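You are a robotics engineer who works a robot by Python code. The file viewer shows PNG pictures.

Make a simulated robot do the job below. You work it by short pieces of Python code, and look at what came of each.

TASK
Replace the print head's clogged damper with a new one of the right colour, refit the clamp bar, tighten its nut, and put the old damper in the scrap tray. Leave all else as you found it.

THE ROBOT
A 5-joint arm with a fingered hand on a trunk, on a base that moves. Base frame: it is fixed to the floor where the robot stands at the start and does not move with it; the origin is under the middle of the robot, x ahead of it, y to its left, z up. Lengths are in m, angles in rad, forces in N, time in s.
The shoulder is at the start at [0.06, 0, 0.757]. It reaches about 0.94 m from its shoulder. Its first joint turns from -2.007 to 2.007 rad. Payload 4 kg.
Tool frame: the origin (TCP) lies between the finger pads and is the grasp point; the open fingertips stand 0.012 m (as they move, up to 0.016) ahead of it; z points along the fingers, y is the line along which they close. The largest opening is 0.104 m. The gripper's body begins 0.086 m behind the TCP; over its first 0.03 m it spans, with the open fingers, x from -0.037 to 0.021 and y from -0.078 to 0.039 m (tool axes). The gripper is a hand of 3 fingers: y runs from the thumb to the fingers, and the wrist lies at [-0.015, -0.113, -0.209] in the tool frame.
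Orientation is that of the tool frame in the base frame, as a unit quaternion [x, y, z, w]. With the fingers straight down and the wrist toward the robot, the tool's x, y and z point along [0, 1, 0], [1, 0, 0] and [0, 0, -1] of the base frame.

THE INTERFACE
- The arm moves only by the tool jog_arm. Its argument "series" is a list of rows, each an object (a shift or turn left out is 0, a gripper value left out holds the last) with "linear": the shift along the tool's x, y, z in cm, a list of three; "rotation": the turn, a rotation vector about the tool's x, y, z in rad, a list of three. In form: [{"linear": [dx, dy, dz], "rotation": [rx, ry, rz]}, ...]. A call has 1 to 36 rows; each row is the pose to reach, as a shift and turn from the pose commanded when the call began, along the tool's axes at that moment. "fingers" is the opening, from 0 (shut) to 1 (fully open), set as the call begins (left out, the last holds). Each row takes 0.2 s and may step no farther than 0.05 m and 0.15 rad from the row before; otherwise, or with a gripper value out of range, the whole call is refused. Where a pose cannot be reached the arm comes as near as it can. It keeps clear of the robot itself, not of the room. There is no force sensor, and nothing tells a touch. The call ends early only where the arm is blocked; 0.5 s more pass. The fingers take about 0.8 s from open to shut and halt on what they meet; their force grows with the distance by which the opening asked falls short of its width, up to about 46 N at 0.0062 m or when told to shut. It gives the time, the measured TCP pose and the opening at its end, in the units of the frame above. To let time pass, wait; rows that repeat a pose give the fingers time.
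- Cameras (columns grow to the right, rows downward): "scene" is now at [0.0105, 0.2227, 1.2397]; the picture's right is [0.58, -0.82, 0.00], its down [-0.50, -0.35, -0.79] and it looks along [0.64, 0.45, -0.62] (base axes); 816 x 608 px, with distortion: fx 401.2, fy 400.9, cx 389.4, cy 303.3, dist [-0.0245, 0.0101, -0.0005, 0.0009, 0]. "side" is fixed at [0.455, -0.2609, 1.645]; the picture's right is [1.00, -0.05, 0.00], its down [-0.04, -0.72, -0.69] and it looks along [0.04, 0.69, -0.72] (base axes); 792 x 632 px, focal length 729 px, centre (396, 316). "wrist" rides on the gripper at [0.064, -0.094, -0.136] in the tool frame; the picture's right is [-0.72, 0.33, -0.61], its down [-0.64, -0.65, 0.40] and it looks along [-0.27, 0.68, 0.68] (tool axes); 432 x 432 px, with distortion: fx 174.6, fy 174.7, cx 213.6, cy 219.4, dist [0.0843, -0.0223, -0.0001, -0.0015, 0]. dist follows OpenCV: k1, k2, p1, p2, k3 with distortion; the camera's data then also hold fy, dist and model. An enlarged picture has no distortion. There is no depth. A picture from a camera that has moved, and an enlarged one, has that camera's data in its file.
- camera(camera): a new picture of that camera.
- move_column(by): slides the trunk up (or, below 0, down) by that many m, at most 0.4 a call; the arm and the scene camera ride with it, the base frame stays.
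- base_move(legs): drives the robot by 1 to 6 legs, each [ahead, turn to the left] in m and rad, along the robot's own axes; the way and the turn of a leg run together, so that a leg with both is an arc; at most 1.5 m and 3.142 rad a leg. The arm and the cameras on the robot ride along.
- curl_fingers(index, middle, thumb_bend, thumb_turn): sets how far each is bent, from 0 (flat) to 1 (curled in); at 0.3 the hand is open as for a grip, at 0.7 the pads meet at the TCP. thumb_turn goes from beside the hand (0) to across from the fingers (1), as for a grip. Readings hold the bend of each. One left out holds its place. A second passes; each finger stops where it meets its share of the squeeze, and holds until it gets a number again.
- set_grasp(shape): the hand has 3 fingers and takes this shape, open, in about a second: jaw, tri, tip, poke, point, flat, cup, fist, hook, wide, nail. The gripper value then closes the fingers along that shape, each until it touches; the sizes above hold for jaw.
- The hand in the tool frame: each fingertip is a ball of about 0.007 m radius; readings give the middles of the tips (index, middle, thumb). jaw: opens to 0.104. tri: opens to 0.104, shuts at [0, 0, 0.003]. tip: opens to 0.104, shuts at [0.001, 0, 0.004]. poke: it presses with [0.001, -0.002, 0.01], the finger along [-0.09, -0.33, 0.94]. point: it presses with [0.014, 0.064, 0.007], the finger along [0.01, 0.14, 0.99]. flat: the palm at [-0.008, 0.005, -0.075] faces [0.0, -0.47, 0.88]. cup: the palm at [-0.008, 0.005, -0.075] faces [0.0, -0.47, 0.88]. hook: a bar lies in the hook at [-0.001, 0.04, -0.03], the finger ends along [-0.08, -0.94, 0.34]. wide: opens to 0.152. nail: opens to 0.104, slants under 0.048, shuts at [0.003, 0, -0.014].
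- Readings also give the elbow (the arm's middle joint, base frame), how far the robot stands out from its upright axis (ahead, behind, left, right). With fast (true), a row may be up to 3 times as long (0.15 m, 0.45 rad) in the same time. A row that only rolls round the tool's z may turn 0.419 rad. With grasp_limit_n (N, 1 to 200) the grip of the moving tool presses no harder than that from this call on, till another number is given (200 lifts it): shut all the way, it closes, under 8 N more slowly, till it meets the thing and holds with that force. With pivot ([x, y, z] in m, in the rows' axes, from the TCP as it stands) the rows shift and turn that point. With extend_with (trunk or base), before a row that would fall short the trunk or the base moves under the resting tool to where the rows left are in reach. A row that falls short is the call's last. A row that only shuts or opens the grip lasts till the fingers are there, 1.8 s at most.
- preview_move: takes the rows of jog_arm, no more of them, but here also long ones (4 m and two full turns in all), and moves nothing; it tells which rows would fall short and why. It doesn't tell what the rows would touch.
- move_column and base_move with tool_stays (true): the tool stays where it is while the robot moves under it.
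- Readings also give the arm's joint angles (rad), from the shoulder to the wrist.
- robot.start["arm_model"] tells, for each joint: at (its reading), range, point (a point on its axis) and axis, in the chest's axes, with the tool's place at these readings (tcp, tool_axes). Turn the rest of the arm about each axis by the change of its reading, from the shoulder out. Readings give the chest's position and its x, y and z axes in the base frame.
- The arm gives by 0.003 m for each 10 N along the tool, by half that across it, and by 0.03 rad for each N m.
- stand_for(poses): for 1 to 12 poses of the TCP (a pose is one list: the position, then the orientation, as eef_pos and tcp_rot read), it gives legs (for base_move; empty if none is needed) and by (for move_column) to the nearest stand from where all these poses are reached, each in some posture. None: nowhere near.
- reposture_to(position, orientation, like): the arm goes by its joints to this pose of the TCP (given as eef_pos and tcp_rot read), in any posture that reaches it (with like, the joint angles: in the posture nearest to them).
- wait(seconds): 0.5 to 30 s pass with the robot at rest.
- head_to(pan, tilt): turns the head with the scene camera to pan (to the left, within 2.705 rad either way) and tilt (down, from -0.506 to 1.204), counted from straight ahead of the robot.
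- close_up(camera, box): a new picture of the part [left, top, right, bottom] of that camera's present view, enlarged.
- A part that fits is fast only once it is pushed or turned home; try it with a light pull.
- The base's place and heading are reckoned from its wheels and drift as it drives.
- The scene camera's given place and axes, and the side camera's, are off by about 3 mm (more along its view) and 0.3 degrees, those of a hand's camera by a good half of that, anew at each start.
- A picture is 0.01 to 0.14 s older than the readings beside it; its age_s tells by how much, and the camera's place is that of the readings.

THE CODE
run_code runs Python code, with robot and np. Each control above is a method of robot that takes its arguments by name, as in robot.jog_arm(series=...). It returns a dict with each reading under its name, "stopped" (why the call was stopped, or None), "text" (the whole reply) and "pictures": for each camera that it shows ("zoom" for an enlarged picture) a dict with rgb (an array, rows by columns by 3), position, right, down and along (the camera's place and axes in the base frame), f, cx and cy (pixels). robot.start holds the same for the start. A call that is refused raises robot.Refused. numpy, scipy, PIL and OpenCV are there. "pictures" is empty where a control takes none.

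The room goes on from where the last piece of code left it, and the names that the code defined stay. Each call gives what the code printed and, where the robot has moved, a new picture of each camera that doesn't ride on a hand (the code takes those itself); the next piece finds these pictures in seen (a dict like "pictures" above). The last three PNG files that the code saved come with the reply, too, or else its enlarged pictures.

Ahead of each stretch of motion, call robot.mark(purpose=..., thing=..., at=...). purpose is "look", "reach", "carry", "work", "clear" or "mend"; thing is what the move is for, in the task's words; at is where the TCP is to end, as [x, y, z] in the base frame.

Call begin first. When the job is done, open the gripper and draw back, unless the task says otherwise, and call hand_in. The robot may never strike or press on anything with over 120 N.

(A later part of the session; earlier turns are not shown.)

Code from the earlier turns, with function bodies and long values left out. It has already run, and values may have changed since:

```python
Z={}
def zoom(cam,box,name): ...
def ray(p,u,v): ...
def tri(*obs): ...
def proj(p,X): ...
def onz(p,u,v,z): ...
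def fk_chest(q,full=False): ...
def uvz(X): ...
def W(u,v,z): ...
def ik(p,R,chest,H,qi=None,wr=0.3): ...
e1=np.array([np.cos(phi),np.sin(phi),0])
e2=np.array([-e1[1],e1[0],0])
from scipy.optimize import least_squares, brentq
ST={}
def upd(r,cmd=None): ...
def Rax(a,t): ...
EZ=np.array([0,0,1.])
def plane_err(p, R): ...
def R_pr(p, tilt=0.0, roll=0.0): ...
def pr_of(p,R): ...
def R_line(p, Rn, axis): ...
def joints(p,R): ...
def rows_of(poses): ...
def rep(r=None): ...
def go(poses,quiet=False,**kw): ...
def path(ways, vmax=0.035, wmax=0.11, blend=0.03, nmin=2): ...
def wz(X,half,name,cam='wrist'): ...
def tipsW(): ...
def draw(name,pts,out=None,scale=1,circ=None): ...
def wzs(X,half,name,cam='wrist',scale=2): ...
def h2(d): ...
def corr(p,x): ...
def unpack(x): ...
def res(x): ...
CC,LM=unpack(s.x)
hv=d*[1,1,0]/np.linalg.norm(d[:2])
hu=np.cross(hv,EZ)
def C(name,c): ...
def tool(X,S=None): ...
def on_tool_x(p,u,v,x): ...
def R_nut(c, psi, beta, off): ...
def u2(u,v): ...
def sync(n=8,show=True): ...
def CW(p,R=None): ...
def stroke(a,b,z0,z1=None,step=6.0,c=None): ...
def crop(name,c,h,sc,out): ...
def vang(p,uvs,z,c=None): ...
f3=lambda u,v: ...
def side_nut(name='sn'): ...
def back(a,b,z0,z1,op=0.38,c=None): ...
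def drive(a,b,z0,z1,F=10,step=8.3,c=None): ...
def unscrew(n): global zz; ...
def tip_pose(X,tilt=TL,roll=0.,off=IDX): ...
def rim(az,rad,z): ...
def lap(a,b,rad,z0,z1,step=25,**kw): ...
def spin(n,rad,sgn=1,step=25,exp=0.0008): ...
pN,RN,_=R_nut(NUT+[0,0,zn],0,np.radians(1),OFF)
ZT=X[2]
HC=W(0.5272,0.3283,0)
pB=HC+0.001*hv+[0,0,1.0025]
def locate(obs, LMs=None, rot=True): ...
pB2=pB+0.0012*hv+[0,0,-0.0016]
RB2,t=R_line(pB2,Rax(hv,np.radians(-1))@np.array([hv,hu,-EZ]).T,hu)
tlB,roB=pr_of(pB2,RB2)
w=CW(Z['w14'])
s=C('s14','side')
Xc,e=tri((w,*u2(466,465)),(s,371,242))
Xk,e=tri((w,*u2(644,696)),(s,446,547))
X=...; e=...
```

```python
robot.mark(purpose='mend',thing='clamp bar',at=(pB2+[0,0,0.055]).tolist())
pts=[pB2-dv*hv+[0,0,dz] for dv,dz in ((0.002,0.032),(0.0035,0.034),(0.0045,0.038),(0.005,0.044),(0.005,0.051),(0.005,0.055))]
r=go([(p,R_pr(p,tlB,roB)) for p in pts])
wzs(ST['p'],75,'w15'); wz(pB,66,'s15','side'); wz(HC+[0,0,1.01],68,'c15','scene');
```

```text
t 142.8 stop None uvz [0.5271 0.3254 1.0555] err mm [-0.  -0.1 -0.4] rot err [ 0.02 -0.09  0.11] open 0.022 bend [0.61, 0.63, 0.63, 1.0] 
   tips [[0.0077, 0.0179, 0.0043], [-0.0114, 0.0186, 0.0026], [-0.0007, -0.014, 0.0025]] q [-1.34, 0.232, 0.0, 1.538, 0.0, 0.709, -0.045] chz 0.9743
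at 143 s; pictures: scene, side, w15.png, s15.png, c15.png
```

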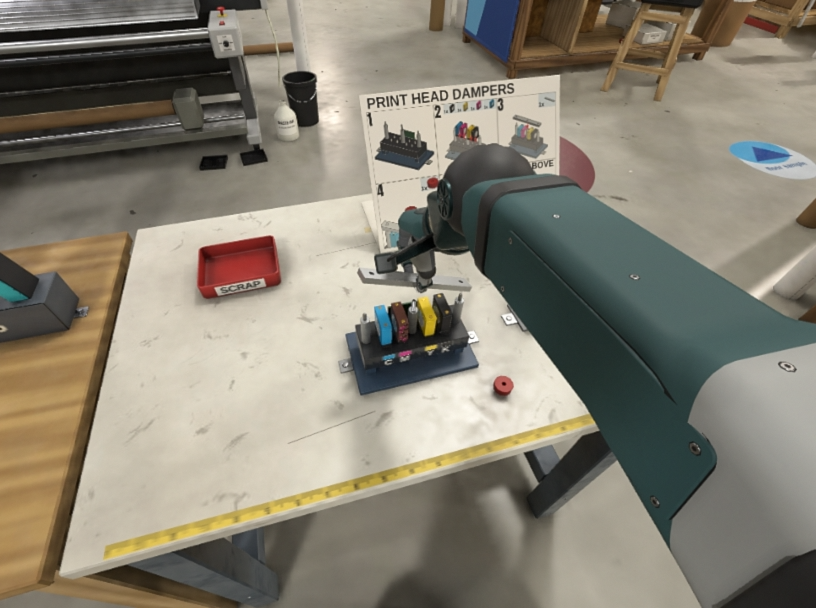

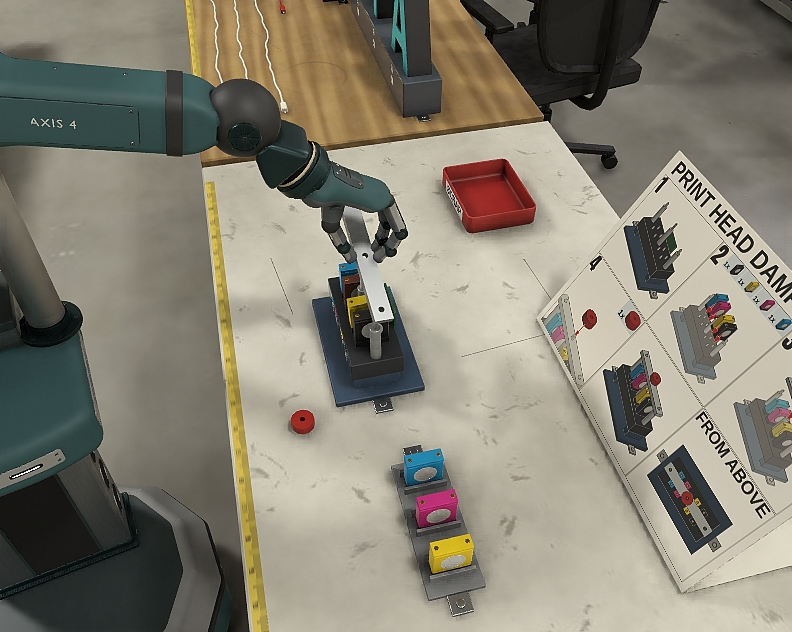

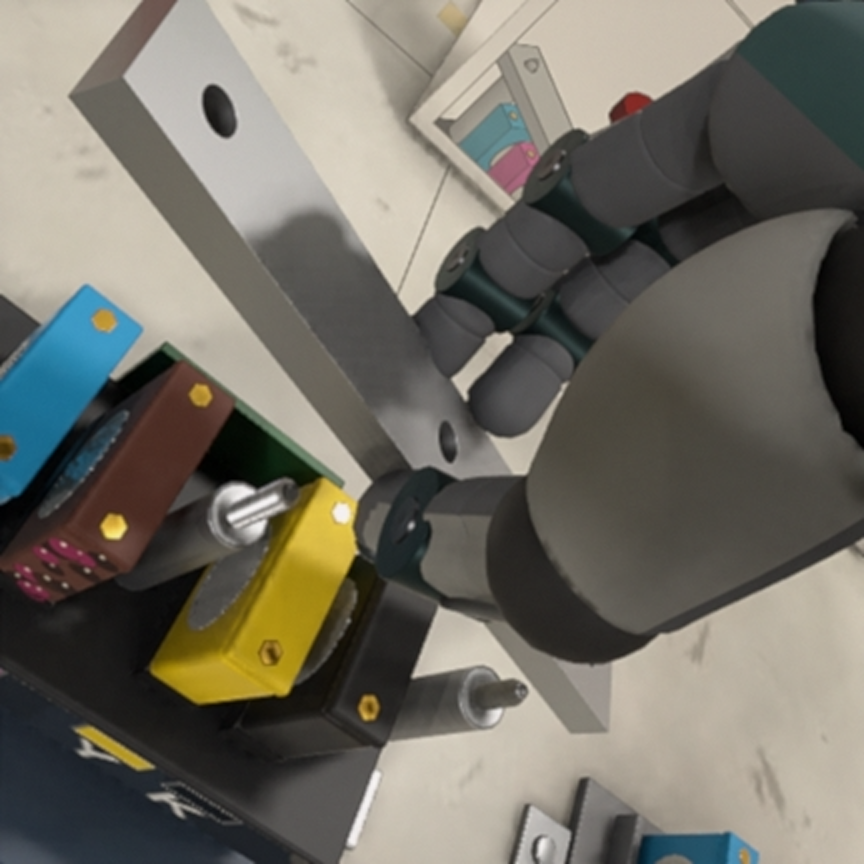

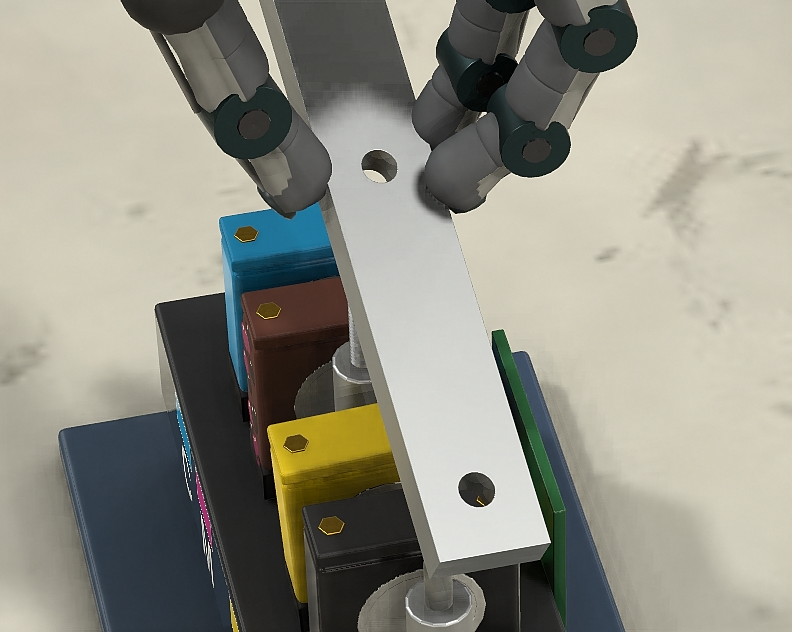

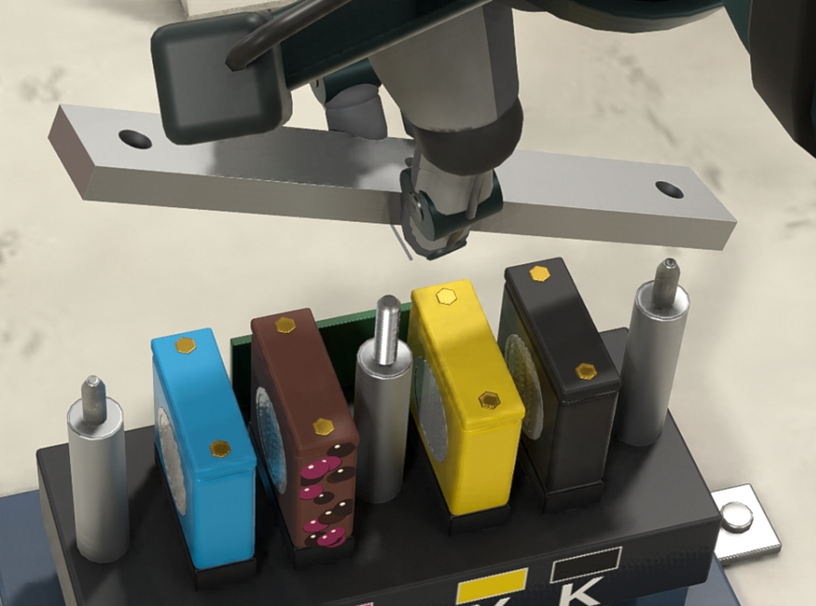

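```python
w=CW(Z['w15']); s=C('s15','side'); c=C('c15','scB')
Xc,e=tri((w,*u2(448,441)),(s,379,166)); print('centre',uvz(Xc-HC),e)
Xk,e=tri((c,669,189),(s,476,489)); print('K',uvz(Xk-HC),e,np.degrees(np.arcsin((Xc-Xk)[2]/np.linalg.norm(Xc-Xk))))
for k,a,b in [('Yf',(489,400),(271,652)),('Yb',(446,297),(342,512)),('Mf',(323,427),(114,526)),('Mb',(285,325),(200,395))]:
    X,e=tri((w,*u2(*b)),(c,*a)); print(k,(1000*uvz(X-LM[k])).round(1),e)
PB=W(0.405,0.352,ZT+0.0128)
robot.mark(purpose='carry',thing='clamp bar',at=PB.tolist())
a=PB-0.007*e2+[0,0,0.038]
ps=path([(W(0.42,0.345,1.062),tlB,roB),(a+[0,0,0.03],tlB,roB),(a,tlB,roB)],vmax=0.025,blend=0.04)
for f in (0.15,0.33,0.5,0.67,0.82,0.93,1.0):
    p=a+(PB-a)*f; ps.append((p,R_pr(p,tlB,roB)))
r=go(ps)
print([uvz(t) for t in tipsW()])
wzs(ST['p'],90,'w16'); wz(PB,90,'s16','side'); wz(PB,80,'c16','scene');
```

```text
centre [ 0.0039 -0.0071  1.0533] [0.0002, 0.0002]
K [ 0.0078 -0.0738  1.0237] [0.0001, 0.0001] 23.876733906323906
Yf [-2.5  0.1  0.1] [0.0004, 0.0004]
Yb [-2.9 -0.1  1.8] [0.0004, 0.0004]
Mf [ 0.6 -0.7 -1. ] [0.0005, 0.0005]
Mb [-0.4 -0.2  0.4] [0.0004, 0.0004]
t 147.1 stop None uvz [0.4067 0.351  0.8993] err mm [ 1.7 -1.   4.4] rot err [ 0.14 -0.4  -0.38] open 0.007 bend [0.71, 0.66, 0.69, 1.0] 
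   tips [[0.0064, 0.0053, 0.002], [-0.0107, 0.013, 0.0037], [0.0002, -0.0096, 0.0025]] q [-1.384, 0.058, 0.0, 2.236, 0.0, 0.176, -0.038] chz 0.9745
[array([0.4119, 0.3575, 0.8973]), array([0.42  , 0.3405, 0.8962]), array([0.3972, 0.351 , 0.8966])]
at 147 s; pictures: scene, side, w16.png, s16.png, c16.png
```

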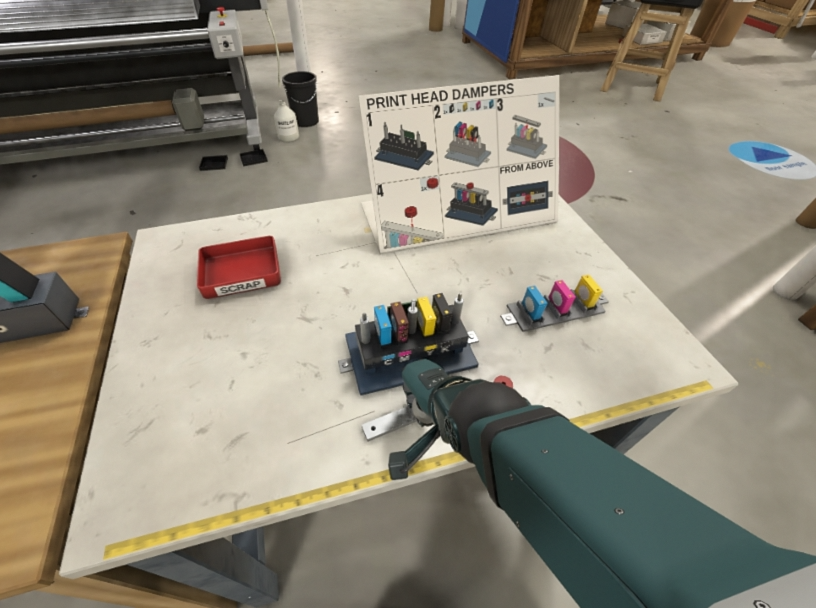

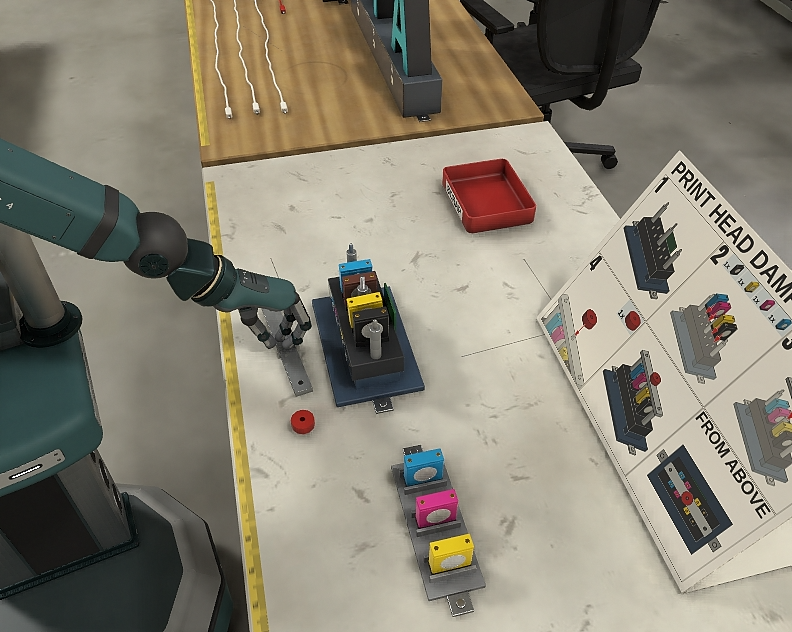

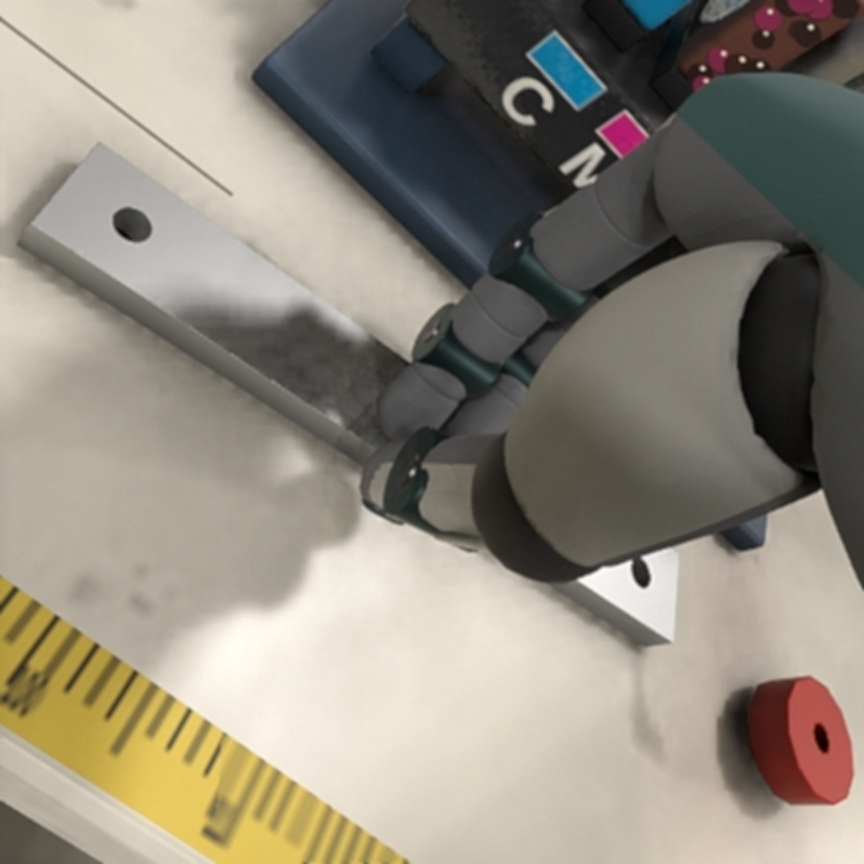

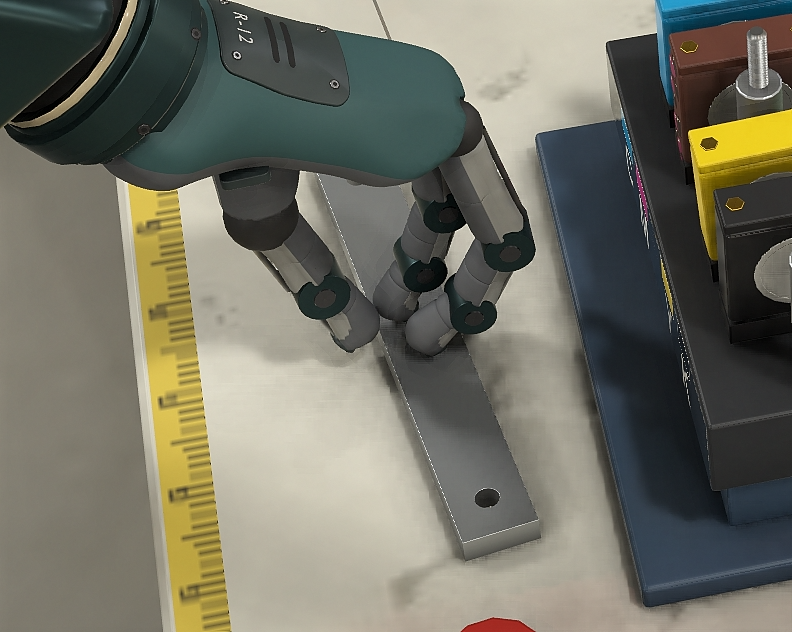

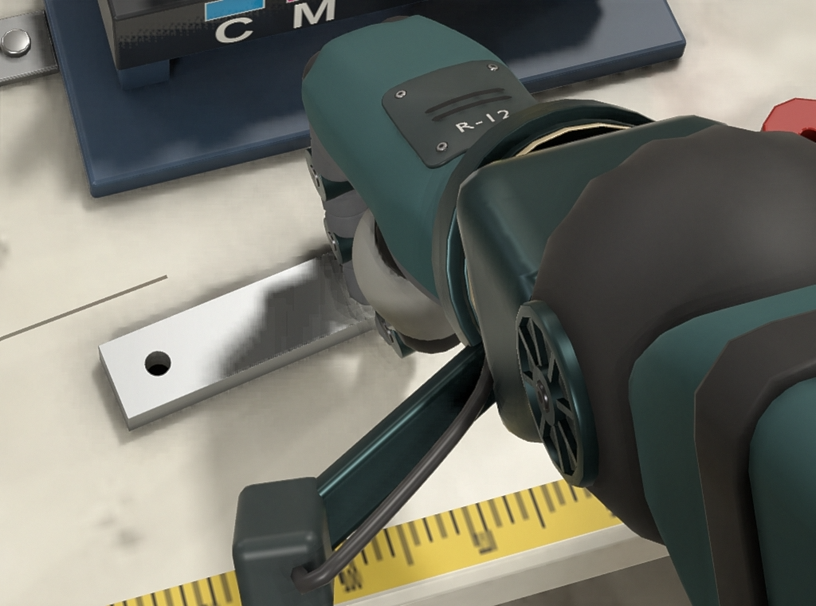

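```python
s=C('s16','side'); c=C('c16','scB'); w=CW(Z['w16'])
Xk,e=tri((s,486.5,497),(w,*u2(641,572))); print('K hole',uvz(Xk),e)
Xc,e=tri((c,157.5,363),(w,*u2(132,224))); print('C hole',uvz(Xc),e)
d=uvz(Xc-Xk); print('bar yaw',np.degrees(np.arctan2(-d[0],d[1])),uvz((Xc+Xk)/2))
# middle finger knuckles in the tool frame (tip shape), from earlier pictures
pp=W(0.5276,0.3295,1.0214); s=C('nut_rest_side','side')
for n,uv in (('DIP',(391,229)),('PIP',(533,223))):
    o,dd=ray(s,*uv); o=RN.T@(o-pp); dd=RN.T@dd; print(n,[o+dd*(x-o[0])/dd[0] for x in (-.016,-.019,-.022,-.025)])
pp=W(0.5281,0.3276,1.0417); s=C('s10','side')
for n,uv in (('DIP grip',(357,121)),('PIP grip',(493,151))):
    o,dd=ray(s,*uv); o=RN.T@(o-pp); dd=RN.T@dd; print(n,[o+dd*(x-o[0])/dd[0] for x in (-.016,-.019,-.022,-.025)])
MC=HC+0.0208*hv
pM=MC+[0,0,0.9885]; RM,t=R_line(pM,np.array([hv,hu,-EZ]).T,hu); tlM,roM=pr_of(pM,RM); print(np.degrees([t,tlM,roM]))
```

```text
K hole [0.4279 0.2772 0.8897] [0.0012, 0.0012]
C hole [0.4119 0.4224 0.8828] [0.001, 0.001]
bar yaw 6.283642549641644 [0.4199 0.3498 0.8862]
DIP [array([-0.016 ,  0.0031, -0.0298]), array([-0.019 ,  0.0026, -0.0325]), array([-0.022 ,  0.0021, -0.0351]), array([-0.025 ,  0.0016, -0.0378])]
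PIP [array([-0.016 ,  0.0326, -0.0269]), array([-0.019 ,  0.032 , -0.0295]), array([-0.022 ,  0.0314, -0.0322]), array([-0.025 ,  0.0307, -0.0349])]
DIP grip [array([-0.016 , -0.004 , -0.0406]), array([-0.019 , -0.0045, -0.0431]), array([-0.022 , -0.0049, -0.0456]), array([-0.025 , -0.0054, -0.0482])]
PIP grip [array([-0.016 ,  0.0235, -0.0287]), array([-0.019 ,  0.0229, -0.0313]), array([-0.022 ,  0.0223, -0.0339]), array([-0.025 ,  0.0217, -0.0365])]
[-0.0923 -0.0001 -0.1534]
at 147 s; pictures: none, as the robot has not moved
```

```python
pM=MC+0.0008*hv+[0,0,0.9892]; RM,t=R_line(pM,np.array([hv,hu,-EZ]).T,hu); tlM,roM=pr_of(pM,RM)
robot.mark(purpose='reach',thing='clogged damper',at=pM.tolist())
ps=path([(PB+[0,0,0.05],tlB,roB),(W(0.43,0.35,1.05),tlM,roM),(pM+[0,0,0.052],tlM,roM)],vmax=0.035,blend=0.05)
r=go(ps)
r=robot.set_grasp(shape='tip'); upd(r); sync(6)
wzs(MC+[0,0,0.985],50,'w17'); wz(W(0.42,0.35,0.89),90,'s17','side'); wz(W(0.42,0.35,0.89),90,'c17','scene');
```

```text
t 149.4 stop None uvz [0.5283 0.3496 1.0405] err mm [ 0.9 -0.3 -0.7] rot err [-0.2   0.1   0.22] open 0.0 bend [0.71, 0.71, 0.7, 1.0] 
   tips [[0.0061, 0.0026, 0.0033], [-0.0112, 0.004, 0.0022], [-0.0032, -0.0015, 0.0012]] q [-1.379, 0.25, 0.0, 1.552, 0.0, 0.695, -0.009] chz 0.9743
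sync [-1.3 -0.2  1. ] [ 0.01  0.   -0.  ]
at 151 s; pictures: scene, side, w17.png, s17.png, c17.png
```

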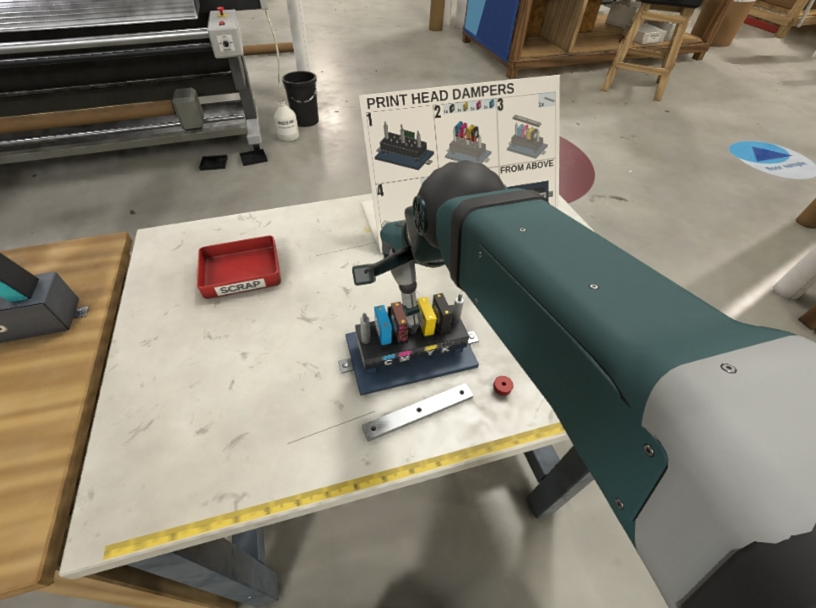

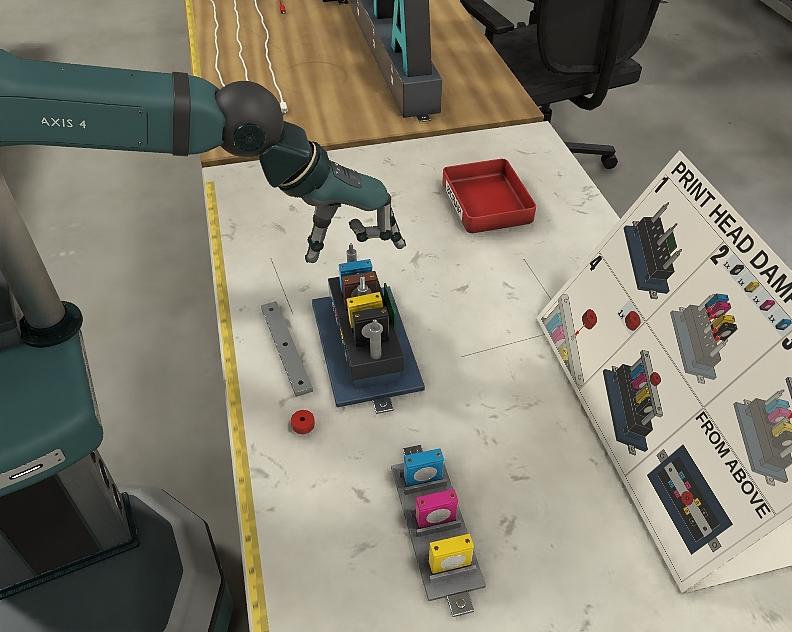

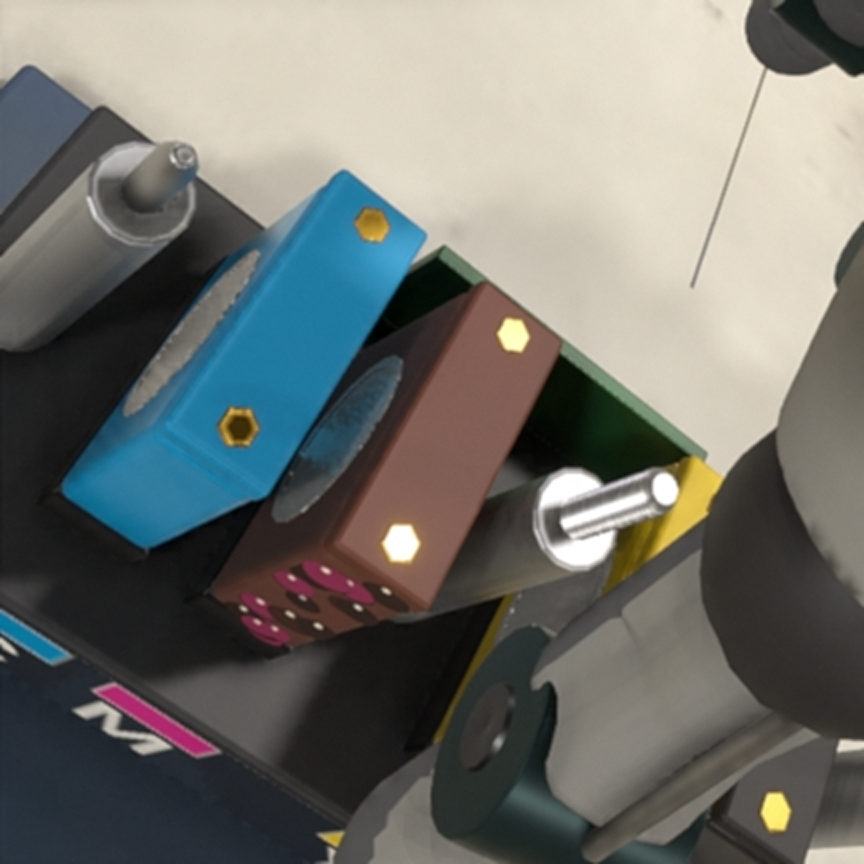

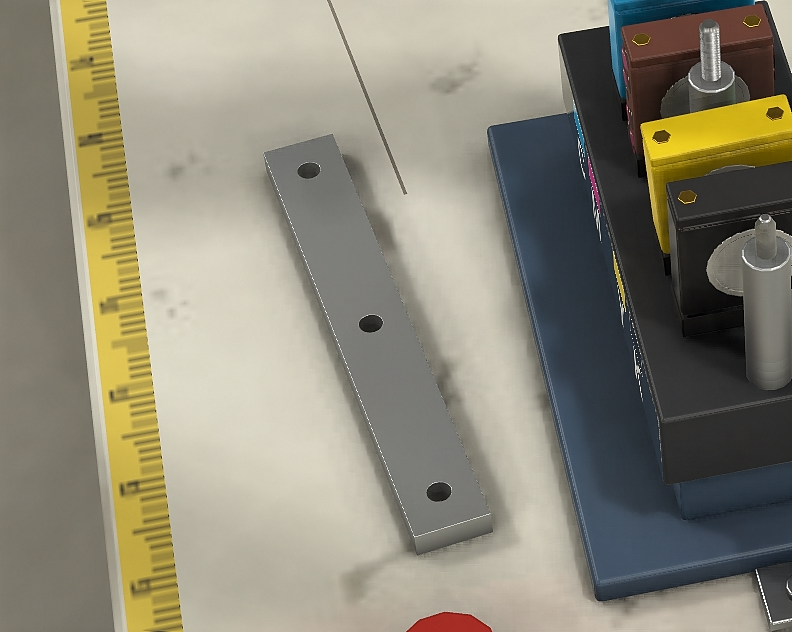

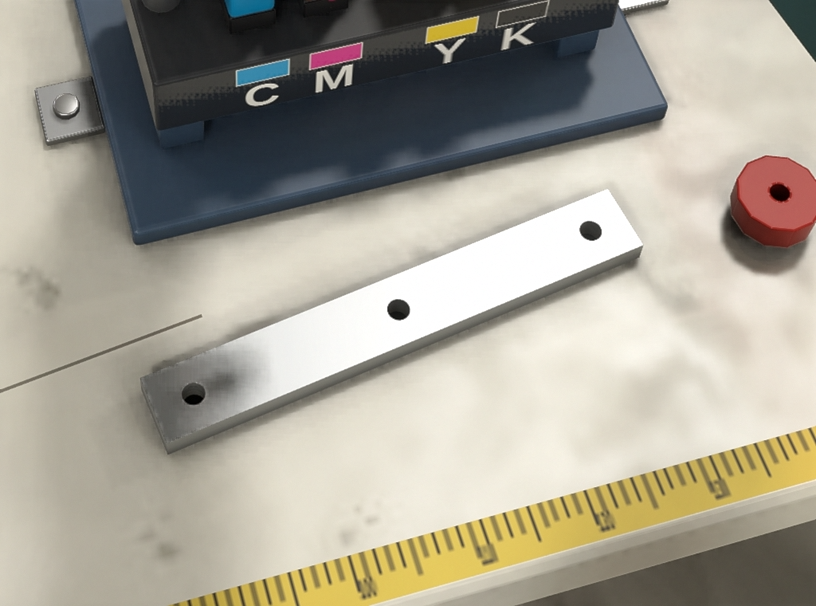

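```python
x=locate([(CW(Z['w17']),h2({'Cf':(238,427),'Cb':(371,224),'Mf':(401,542),'Mb':(513,334),'pinC':(182,157),'Kf':(775,810)}))])
s=C('s17','side'); c=C('c17','scB'); BARP={}
for k,a,b in [('C',(308.5,170.5),(193.5,393.5)),('m',(370.5,323),(398.5,309)),('K',(439,491.5),(590.5,230.5))]:
    X,e=tri((s,*a),(c,*b)); BARP[k]=X; print(k,uvz(X),e)
X,e=tri((C('s12n','side'),369,317),(c,779.5,192)); print('nut',uvz(X),e); NUTP=X
Z['M_ref_side']=wz(MC+[0,0,0.975],66,'M_ref_side','side'); wz(MC+[0,0,0.97],68,'M_ref_scene','scene')
r=go([(pM+[0,0,dz],RM) for dz in (0.046,0.035,0.022,0.010,0.003,0)],fingers=0.57)
print([uvz(t-MC) for t in tipsW()])
wzs(MC+[0,0,0.98],55,'w18'); wz(MC+[0,0,0.99],66,'s18','side');wz(MC+[0,0,0.97],68,'c18','scene');
```

```text
shift mm [ 0.45 -0.84  0.15] yaw 0.24 rms 0.48
C [0.409  0.4221 0.8907] [0.0001, 0.0001]
m [0.419  0.3493 0.8911] [0.0001, 0.0001]
K [0.429  0.2766 0.8909] [0.0002, 0.0002]
nut [0.4214 0.2111 0.8989] [0.0001, 0.0001]
t 152.4 stop None uvz [0.5288 0.3491 0.9885] err mm [ 1.3 -0.8 -0.7] rot err [-0.12  0.02  0.13] open 0.0583 bend [0.47, 0.93, 0.48, 1.0] 
   tips [[0.0003, 0.0352, 0.0041], [-0.0093, -0.0045, -0.0469], [0.0004, -0.037, 0.0032]] q [-1.379, 0.283, 0.0, 1.66, 0.0, 0.553, -0.005] chz 0.9743
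[array([0.0365, 0.    , 0.9844]), array([-0.0032, -0.0091,  1.0354]), array([-0.0356,  0.0007,  0.9853])]
at 152 s; pictures: scene, side, w18.png, s18.png, c18.png
```

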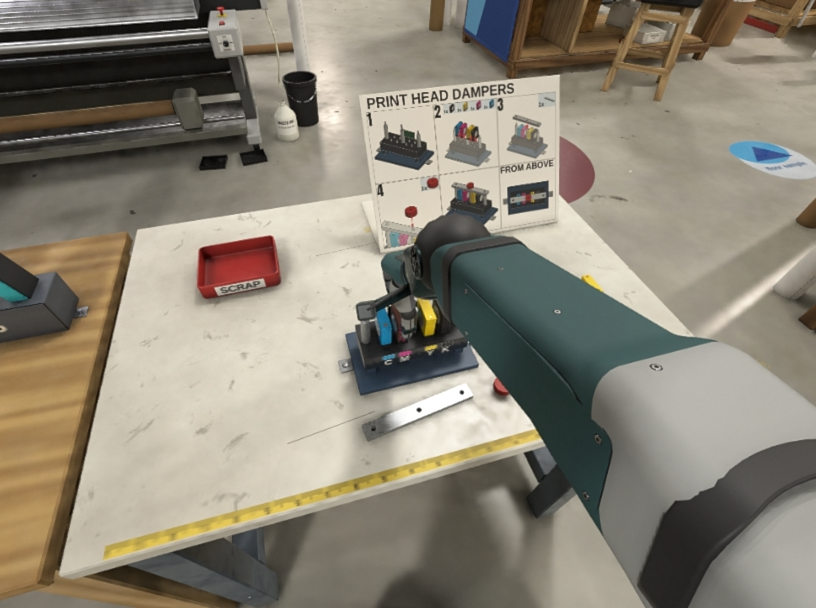

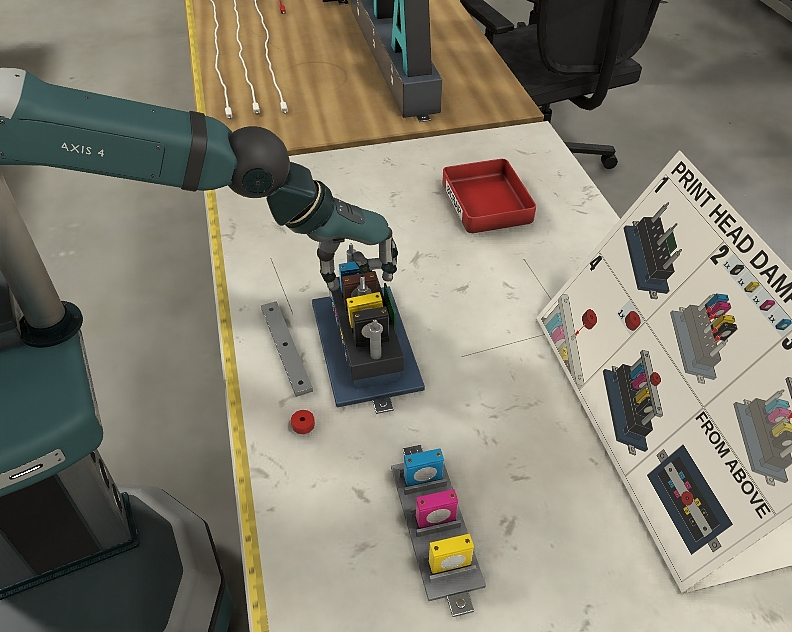

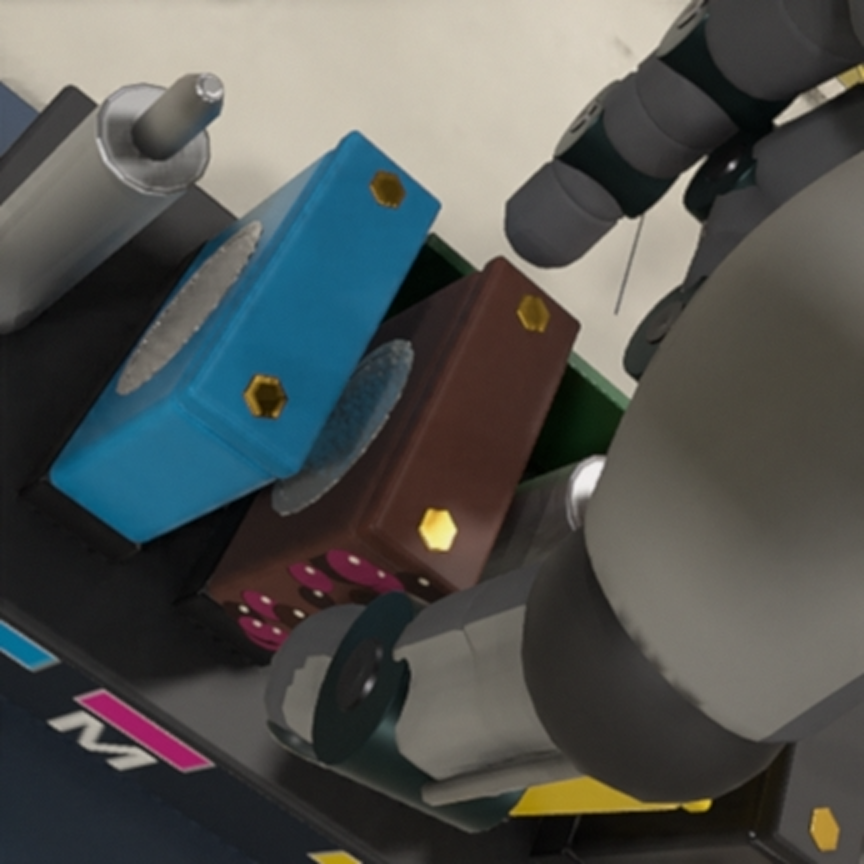

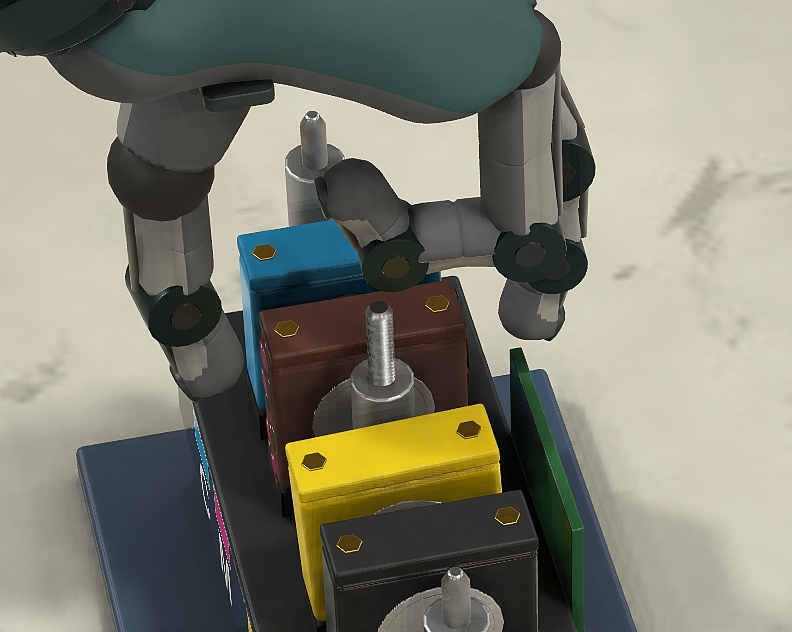

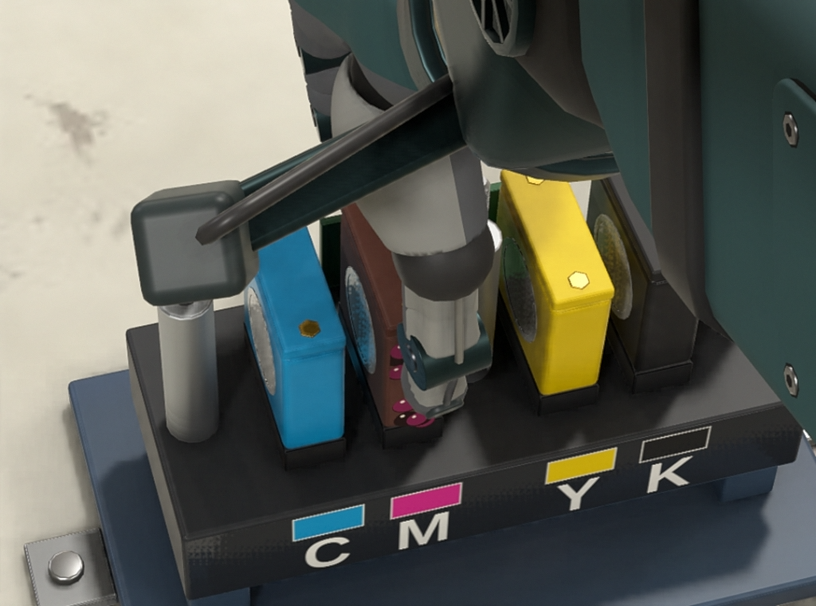

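```python
x=locate([(CW(Z['w18']),h2({'Cf':(265,395),'Cb':(387,189),'Mf':(437,529),'Mb':(532,314),'pinC':(210,88),'Kf':(824,828)}))])
ST_Mopen=dict(ST)
robot.mark(purpose='work',thing='clogged damper: pull it off its spigots',at=(pM+[0,0,0.02]).tolist())
pM1=pM-0.0007*e1
r=go([(pM1,RM)]*4,fingers=0.0,grasp_limit_n=25)
print([uvz(t-MC) for t in tipsW()]); wzs(MC+[0,0,0.98],55,'w19'); ST_Mgrip=dict(ST)
r=go([(pM1+[0,0,dz],RM) for dz in (0.0015,0.003,0.004)])
print([uvz(t-MC) for t in tipsW()]); wz(MC+[0,0,0.99],66,'s20','side'); wzs(MC+[0,0,0.98],55,'w20');
```

```text
shift mm [ 0.1   0.02 -0.29] yaw 0.09 rms 0.48
t 154.6 stop None uvz [0.5275 0.3445 0.9884] err mm [ 0.7 -5.4 -0.8] rot err [ 0.04 -0.   -0.67] open 0.0391 bend [0.56, 1.0, 0.55, 0.98] 
   tips [[0.0102, 0.0237, 0.0042], [-0.0091, -0.0037, -0.0567], [0.0054, -0.0274, 0.0031]] q [-1.37, 0.279, 0.0, 1.663, 0.0, 0.553, 0.0] chz 0.9743
[array([0.024 , 0.0051, 0.9842]), array([-0.0038, -0.0136,  1.0451]), array([-0.0272,  0.0014,  0.9853])]
t 155.7 stop None uvz [0.529  0.3497 0.9879] err mm [ 2.3 -0.2 -5.3] rot err [-0.11  0.18  0.06] open 0.0334 bend [0.56, 1.0, 0.55, 1.0] 
   tips [[-0.0011, 0.0242, 0.0035], [-0.0089, -0.0035, -0.0593], [0.0002, -0.0275, 0.0028]] q [-1.379, 0.278, 0.0, 1.662, 0.0, 0.557, -0.005] chz 0.9749
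[array([ 0.0257, -0.0007,  0.9843]), array([-0.0018, -0.0081,  1.0472]), array([-0.0259,  0.001 ,  0.9852])]
at 156 s; pictures: scene, side, w19.png, s20.png, w20.png
```

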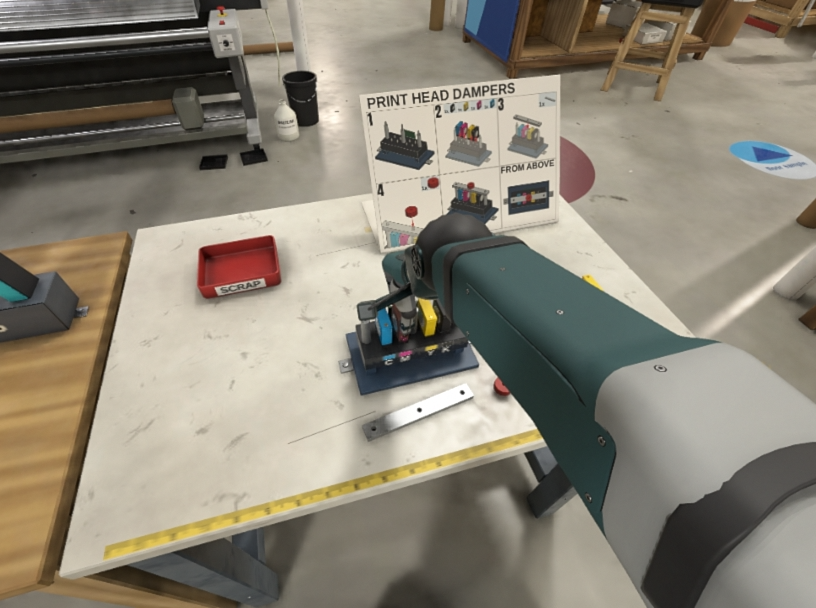

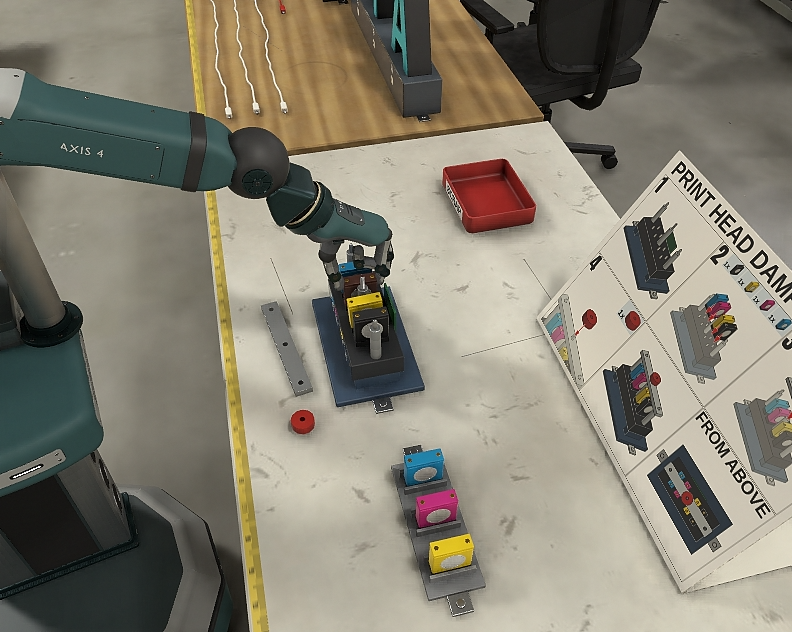

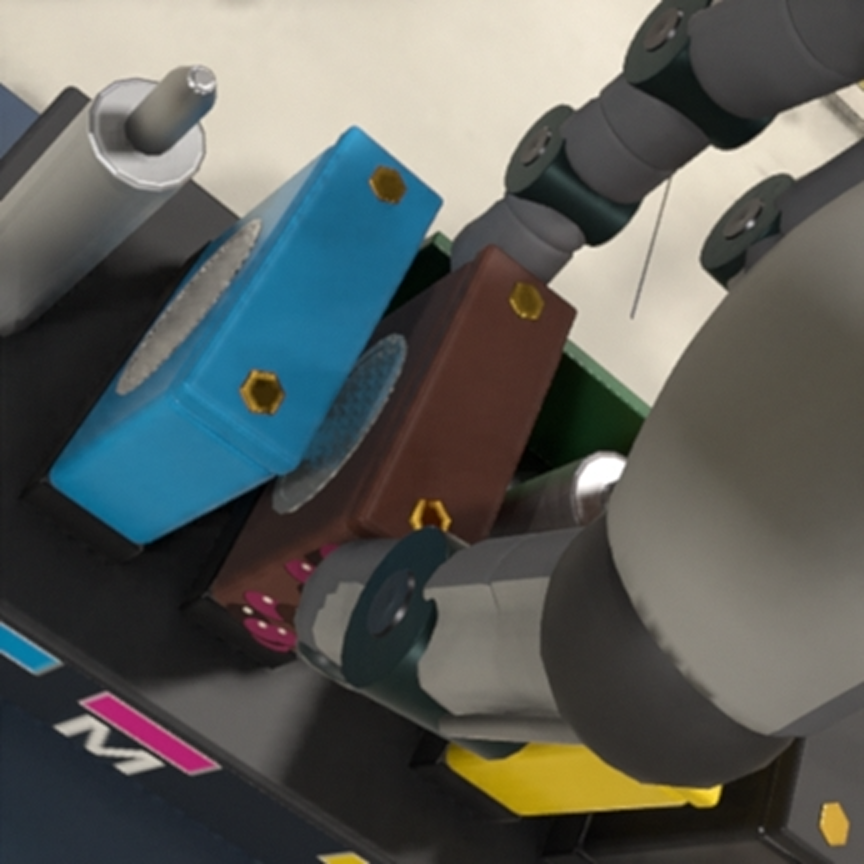

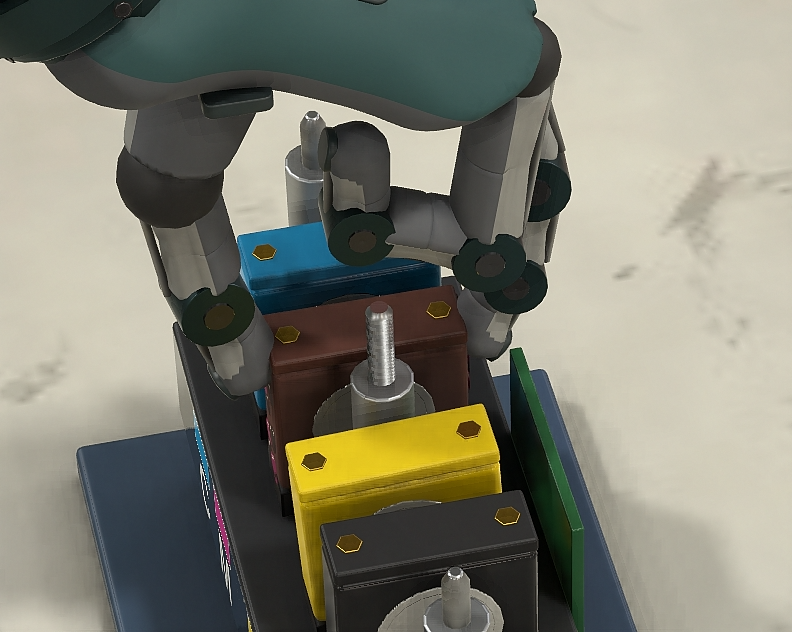

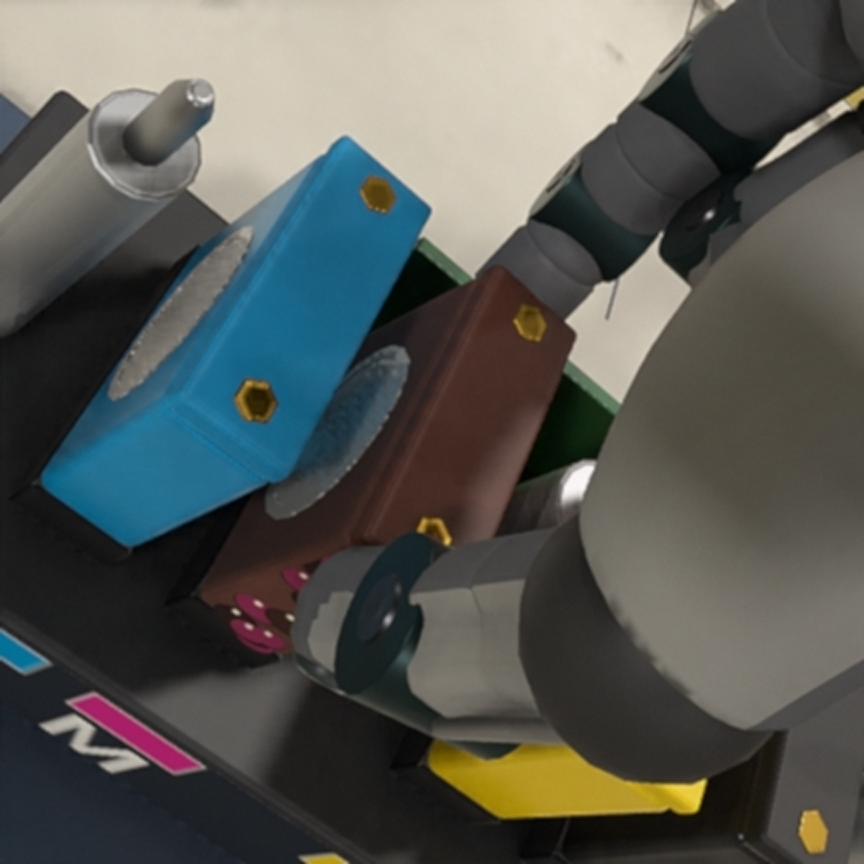

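```python
pM2=pM1+0.0008*e2-0.0005*e1
r=go([(pM2+[0,0,dz],RM) for dz in (0.005,0.0065,0.008,0.009)])
print([uvz(t-MC) for t in tipsW()]); wz(MC+[0,0,0.99],66,'s21','side'); wzs(MC+[0,0,0.98],55,'w21');
```

```text
t 157.0 stop None uvz [0.5279 0.3497 0.9977] err mm [ 1.7 -1.  -0.5] rot err [ 0.04 -0.    0.06] open 0.0332 bend [0.56, 1.0, 0.55, 0.98] 
   tips [[-0.0011, 0.0242, 0.0035], [-0.0089, -0.0035, -0.0593], [0.0046, -0.0269, 0.0025]] q [-1.381, 0.271, 0.0, 1.648, 0.0, 0.576, -0.003] chz 0.9751
[array([ 0.0247, -0.0007,  0.9942]), array([-0.003 , -0.0083,  1.057 ]), array([-0.0263,  0.0054,  0.9952])]
at 157 s; pictures: scene, side, s21.png, w21.png
```

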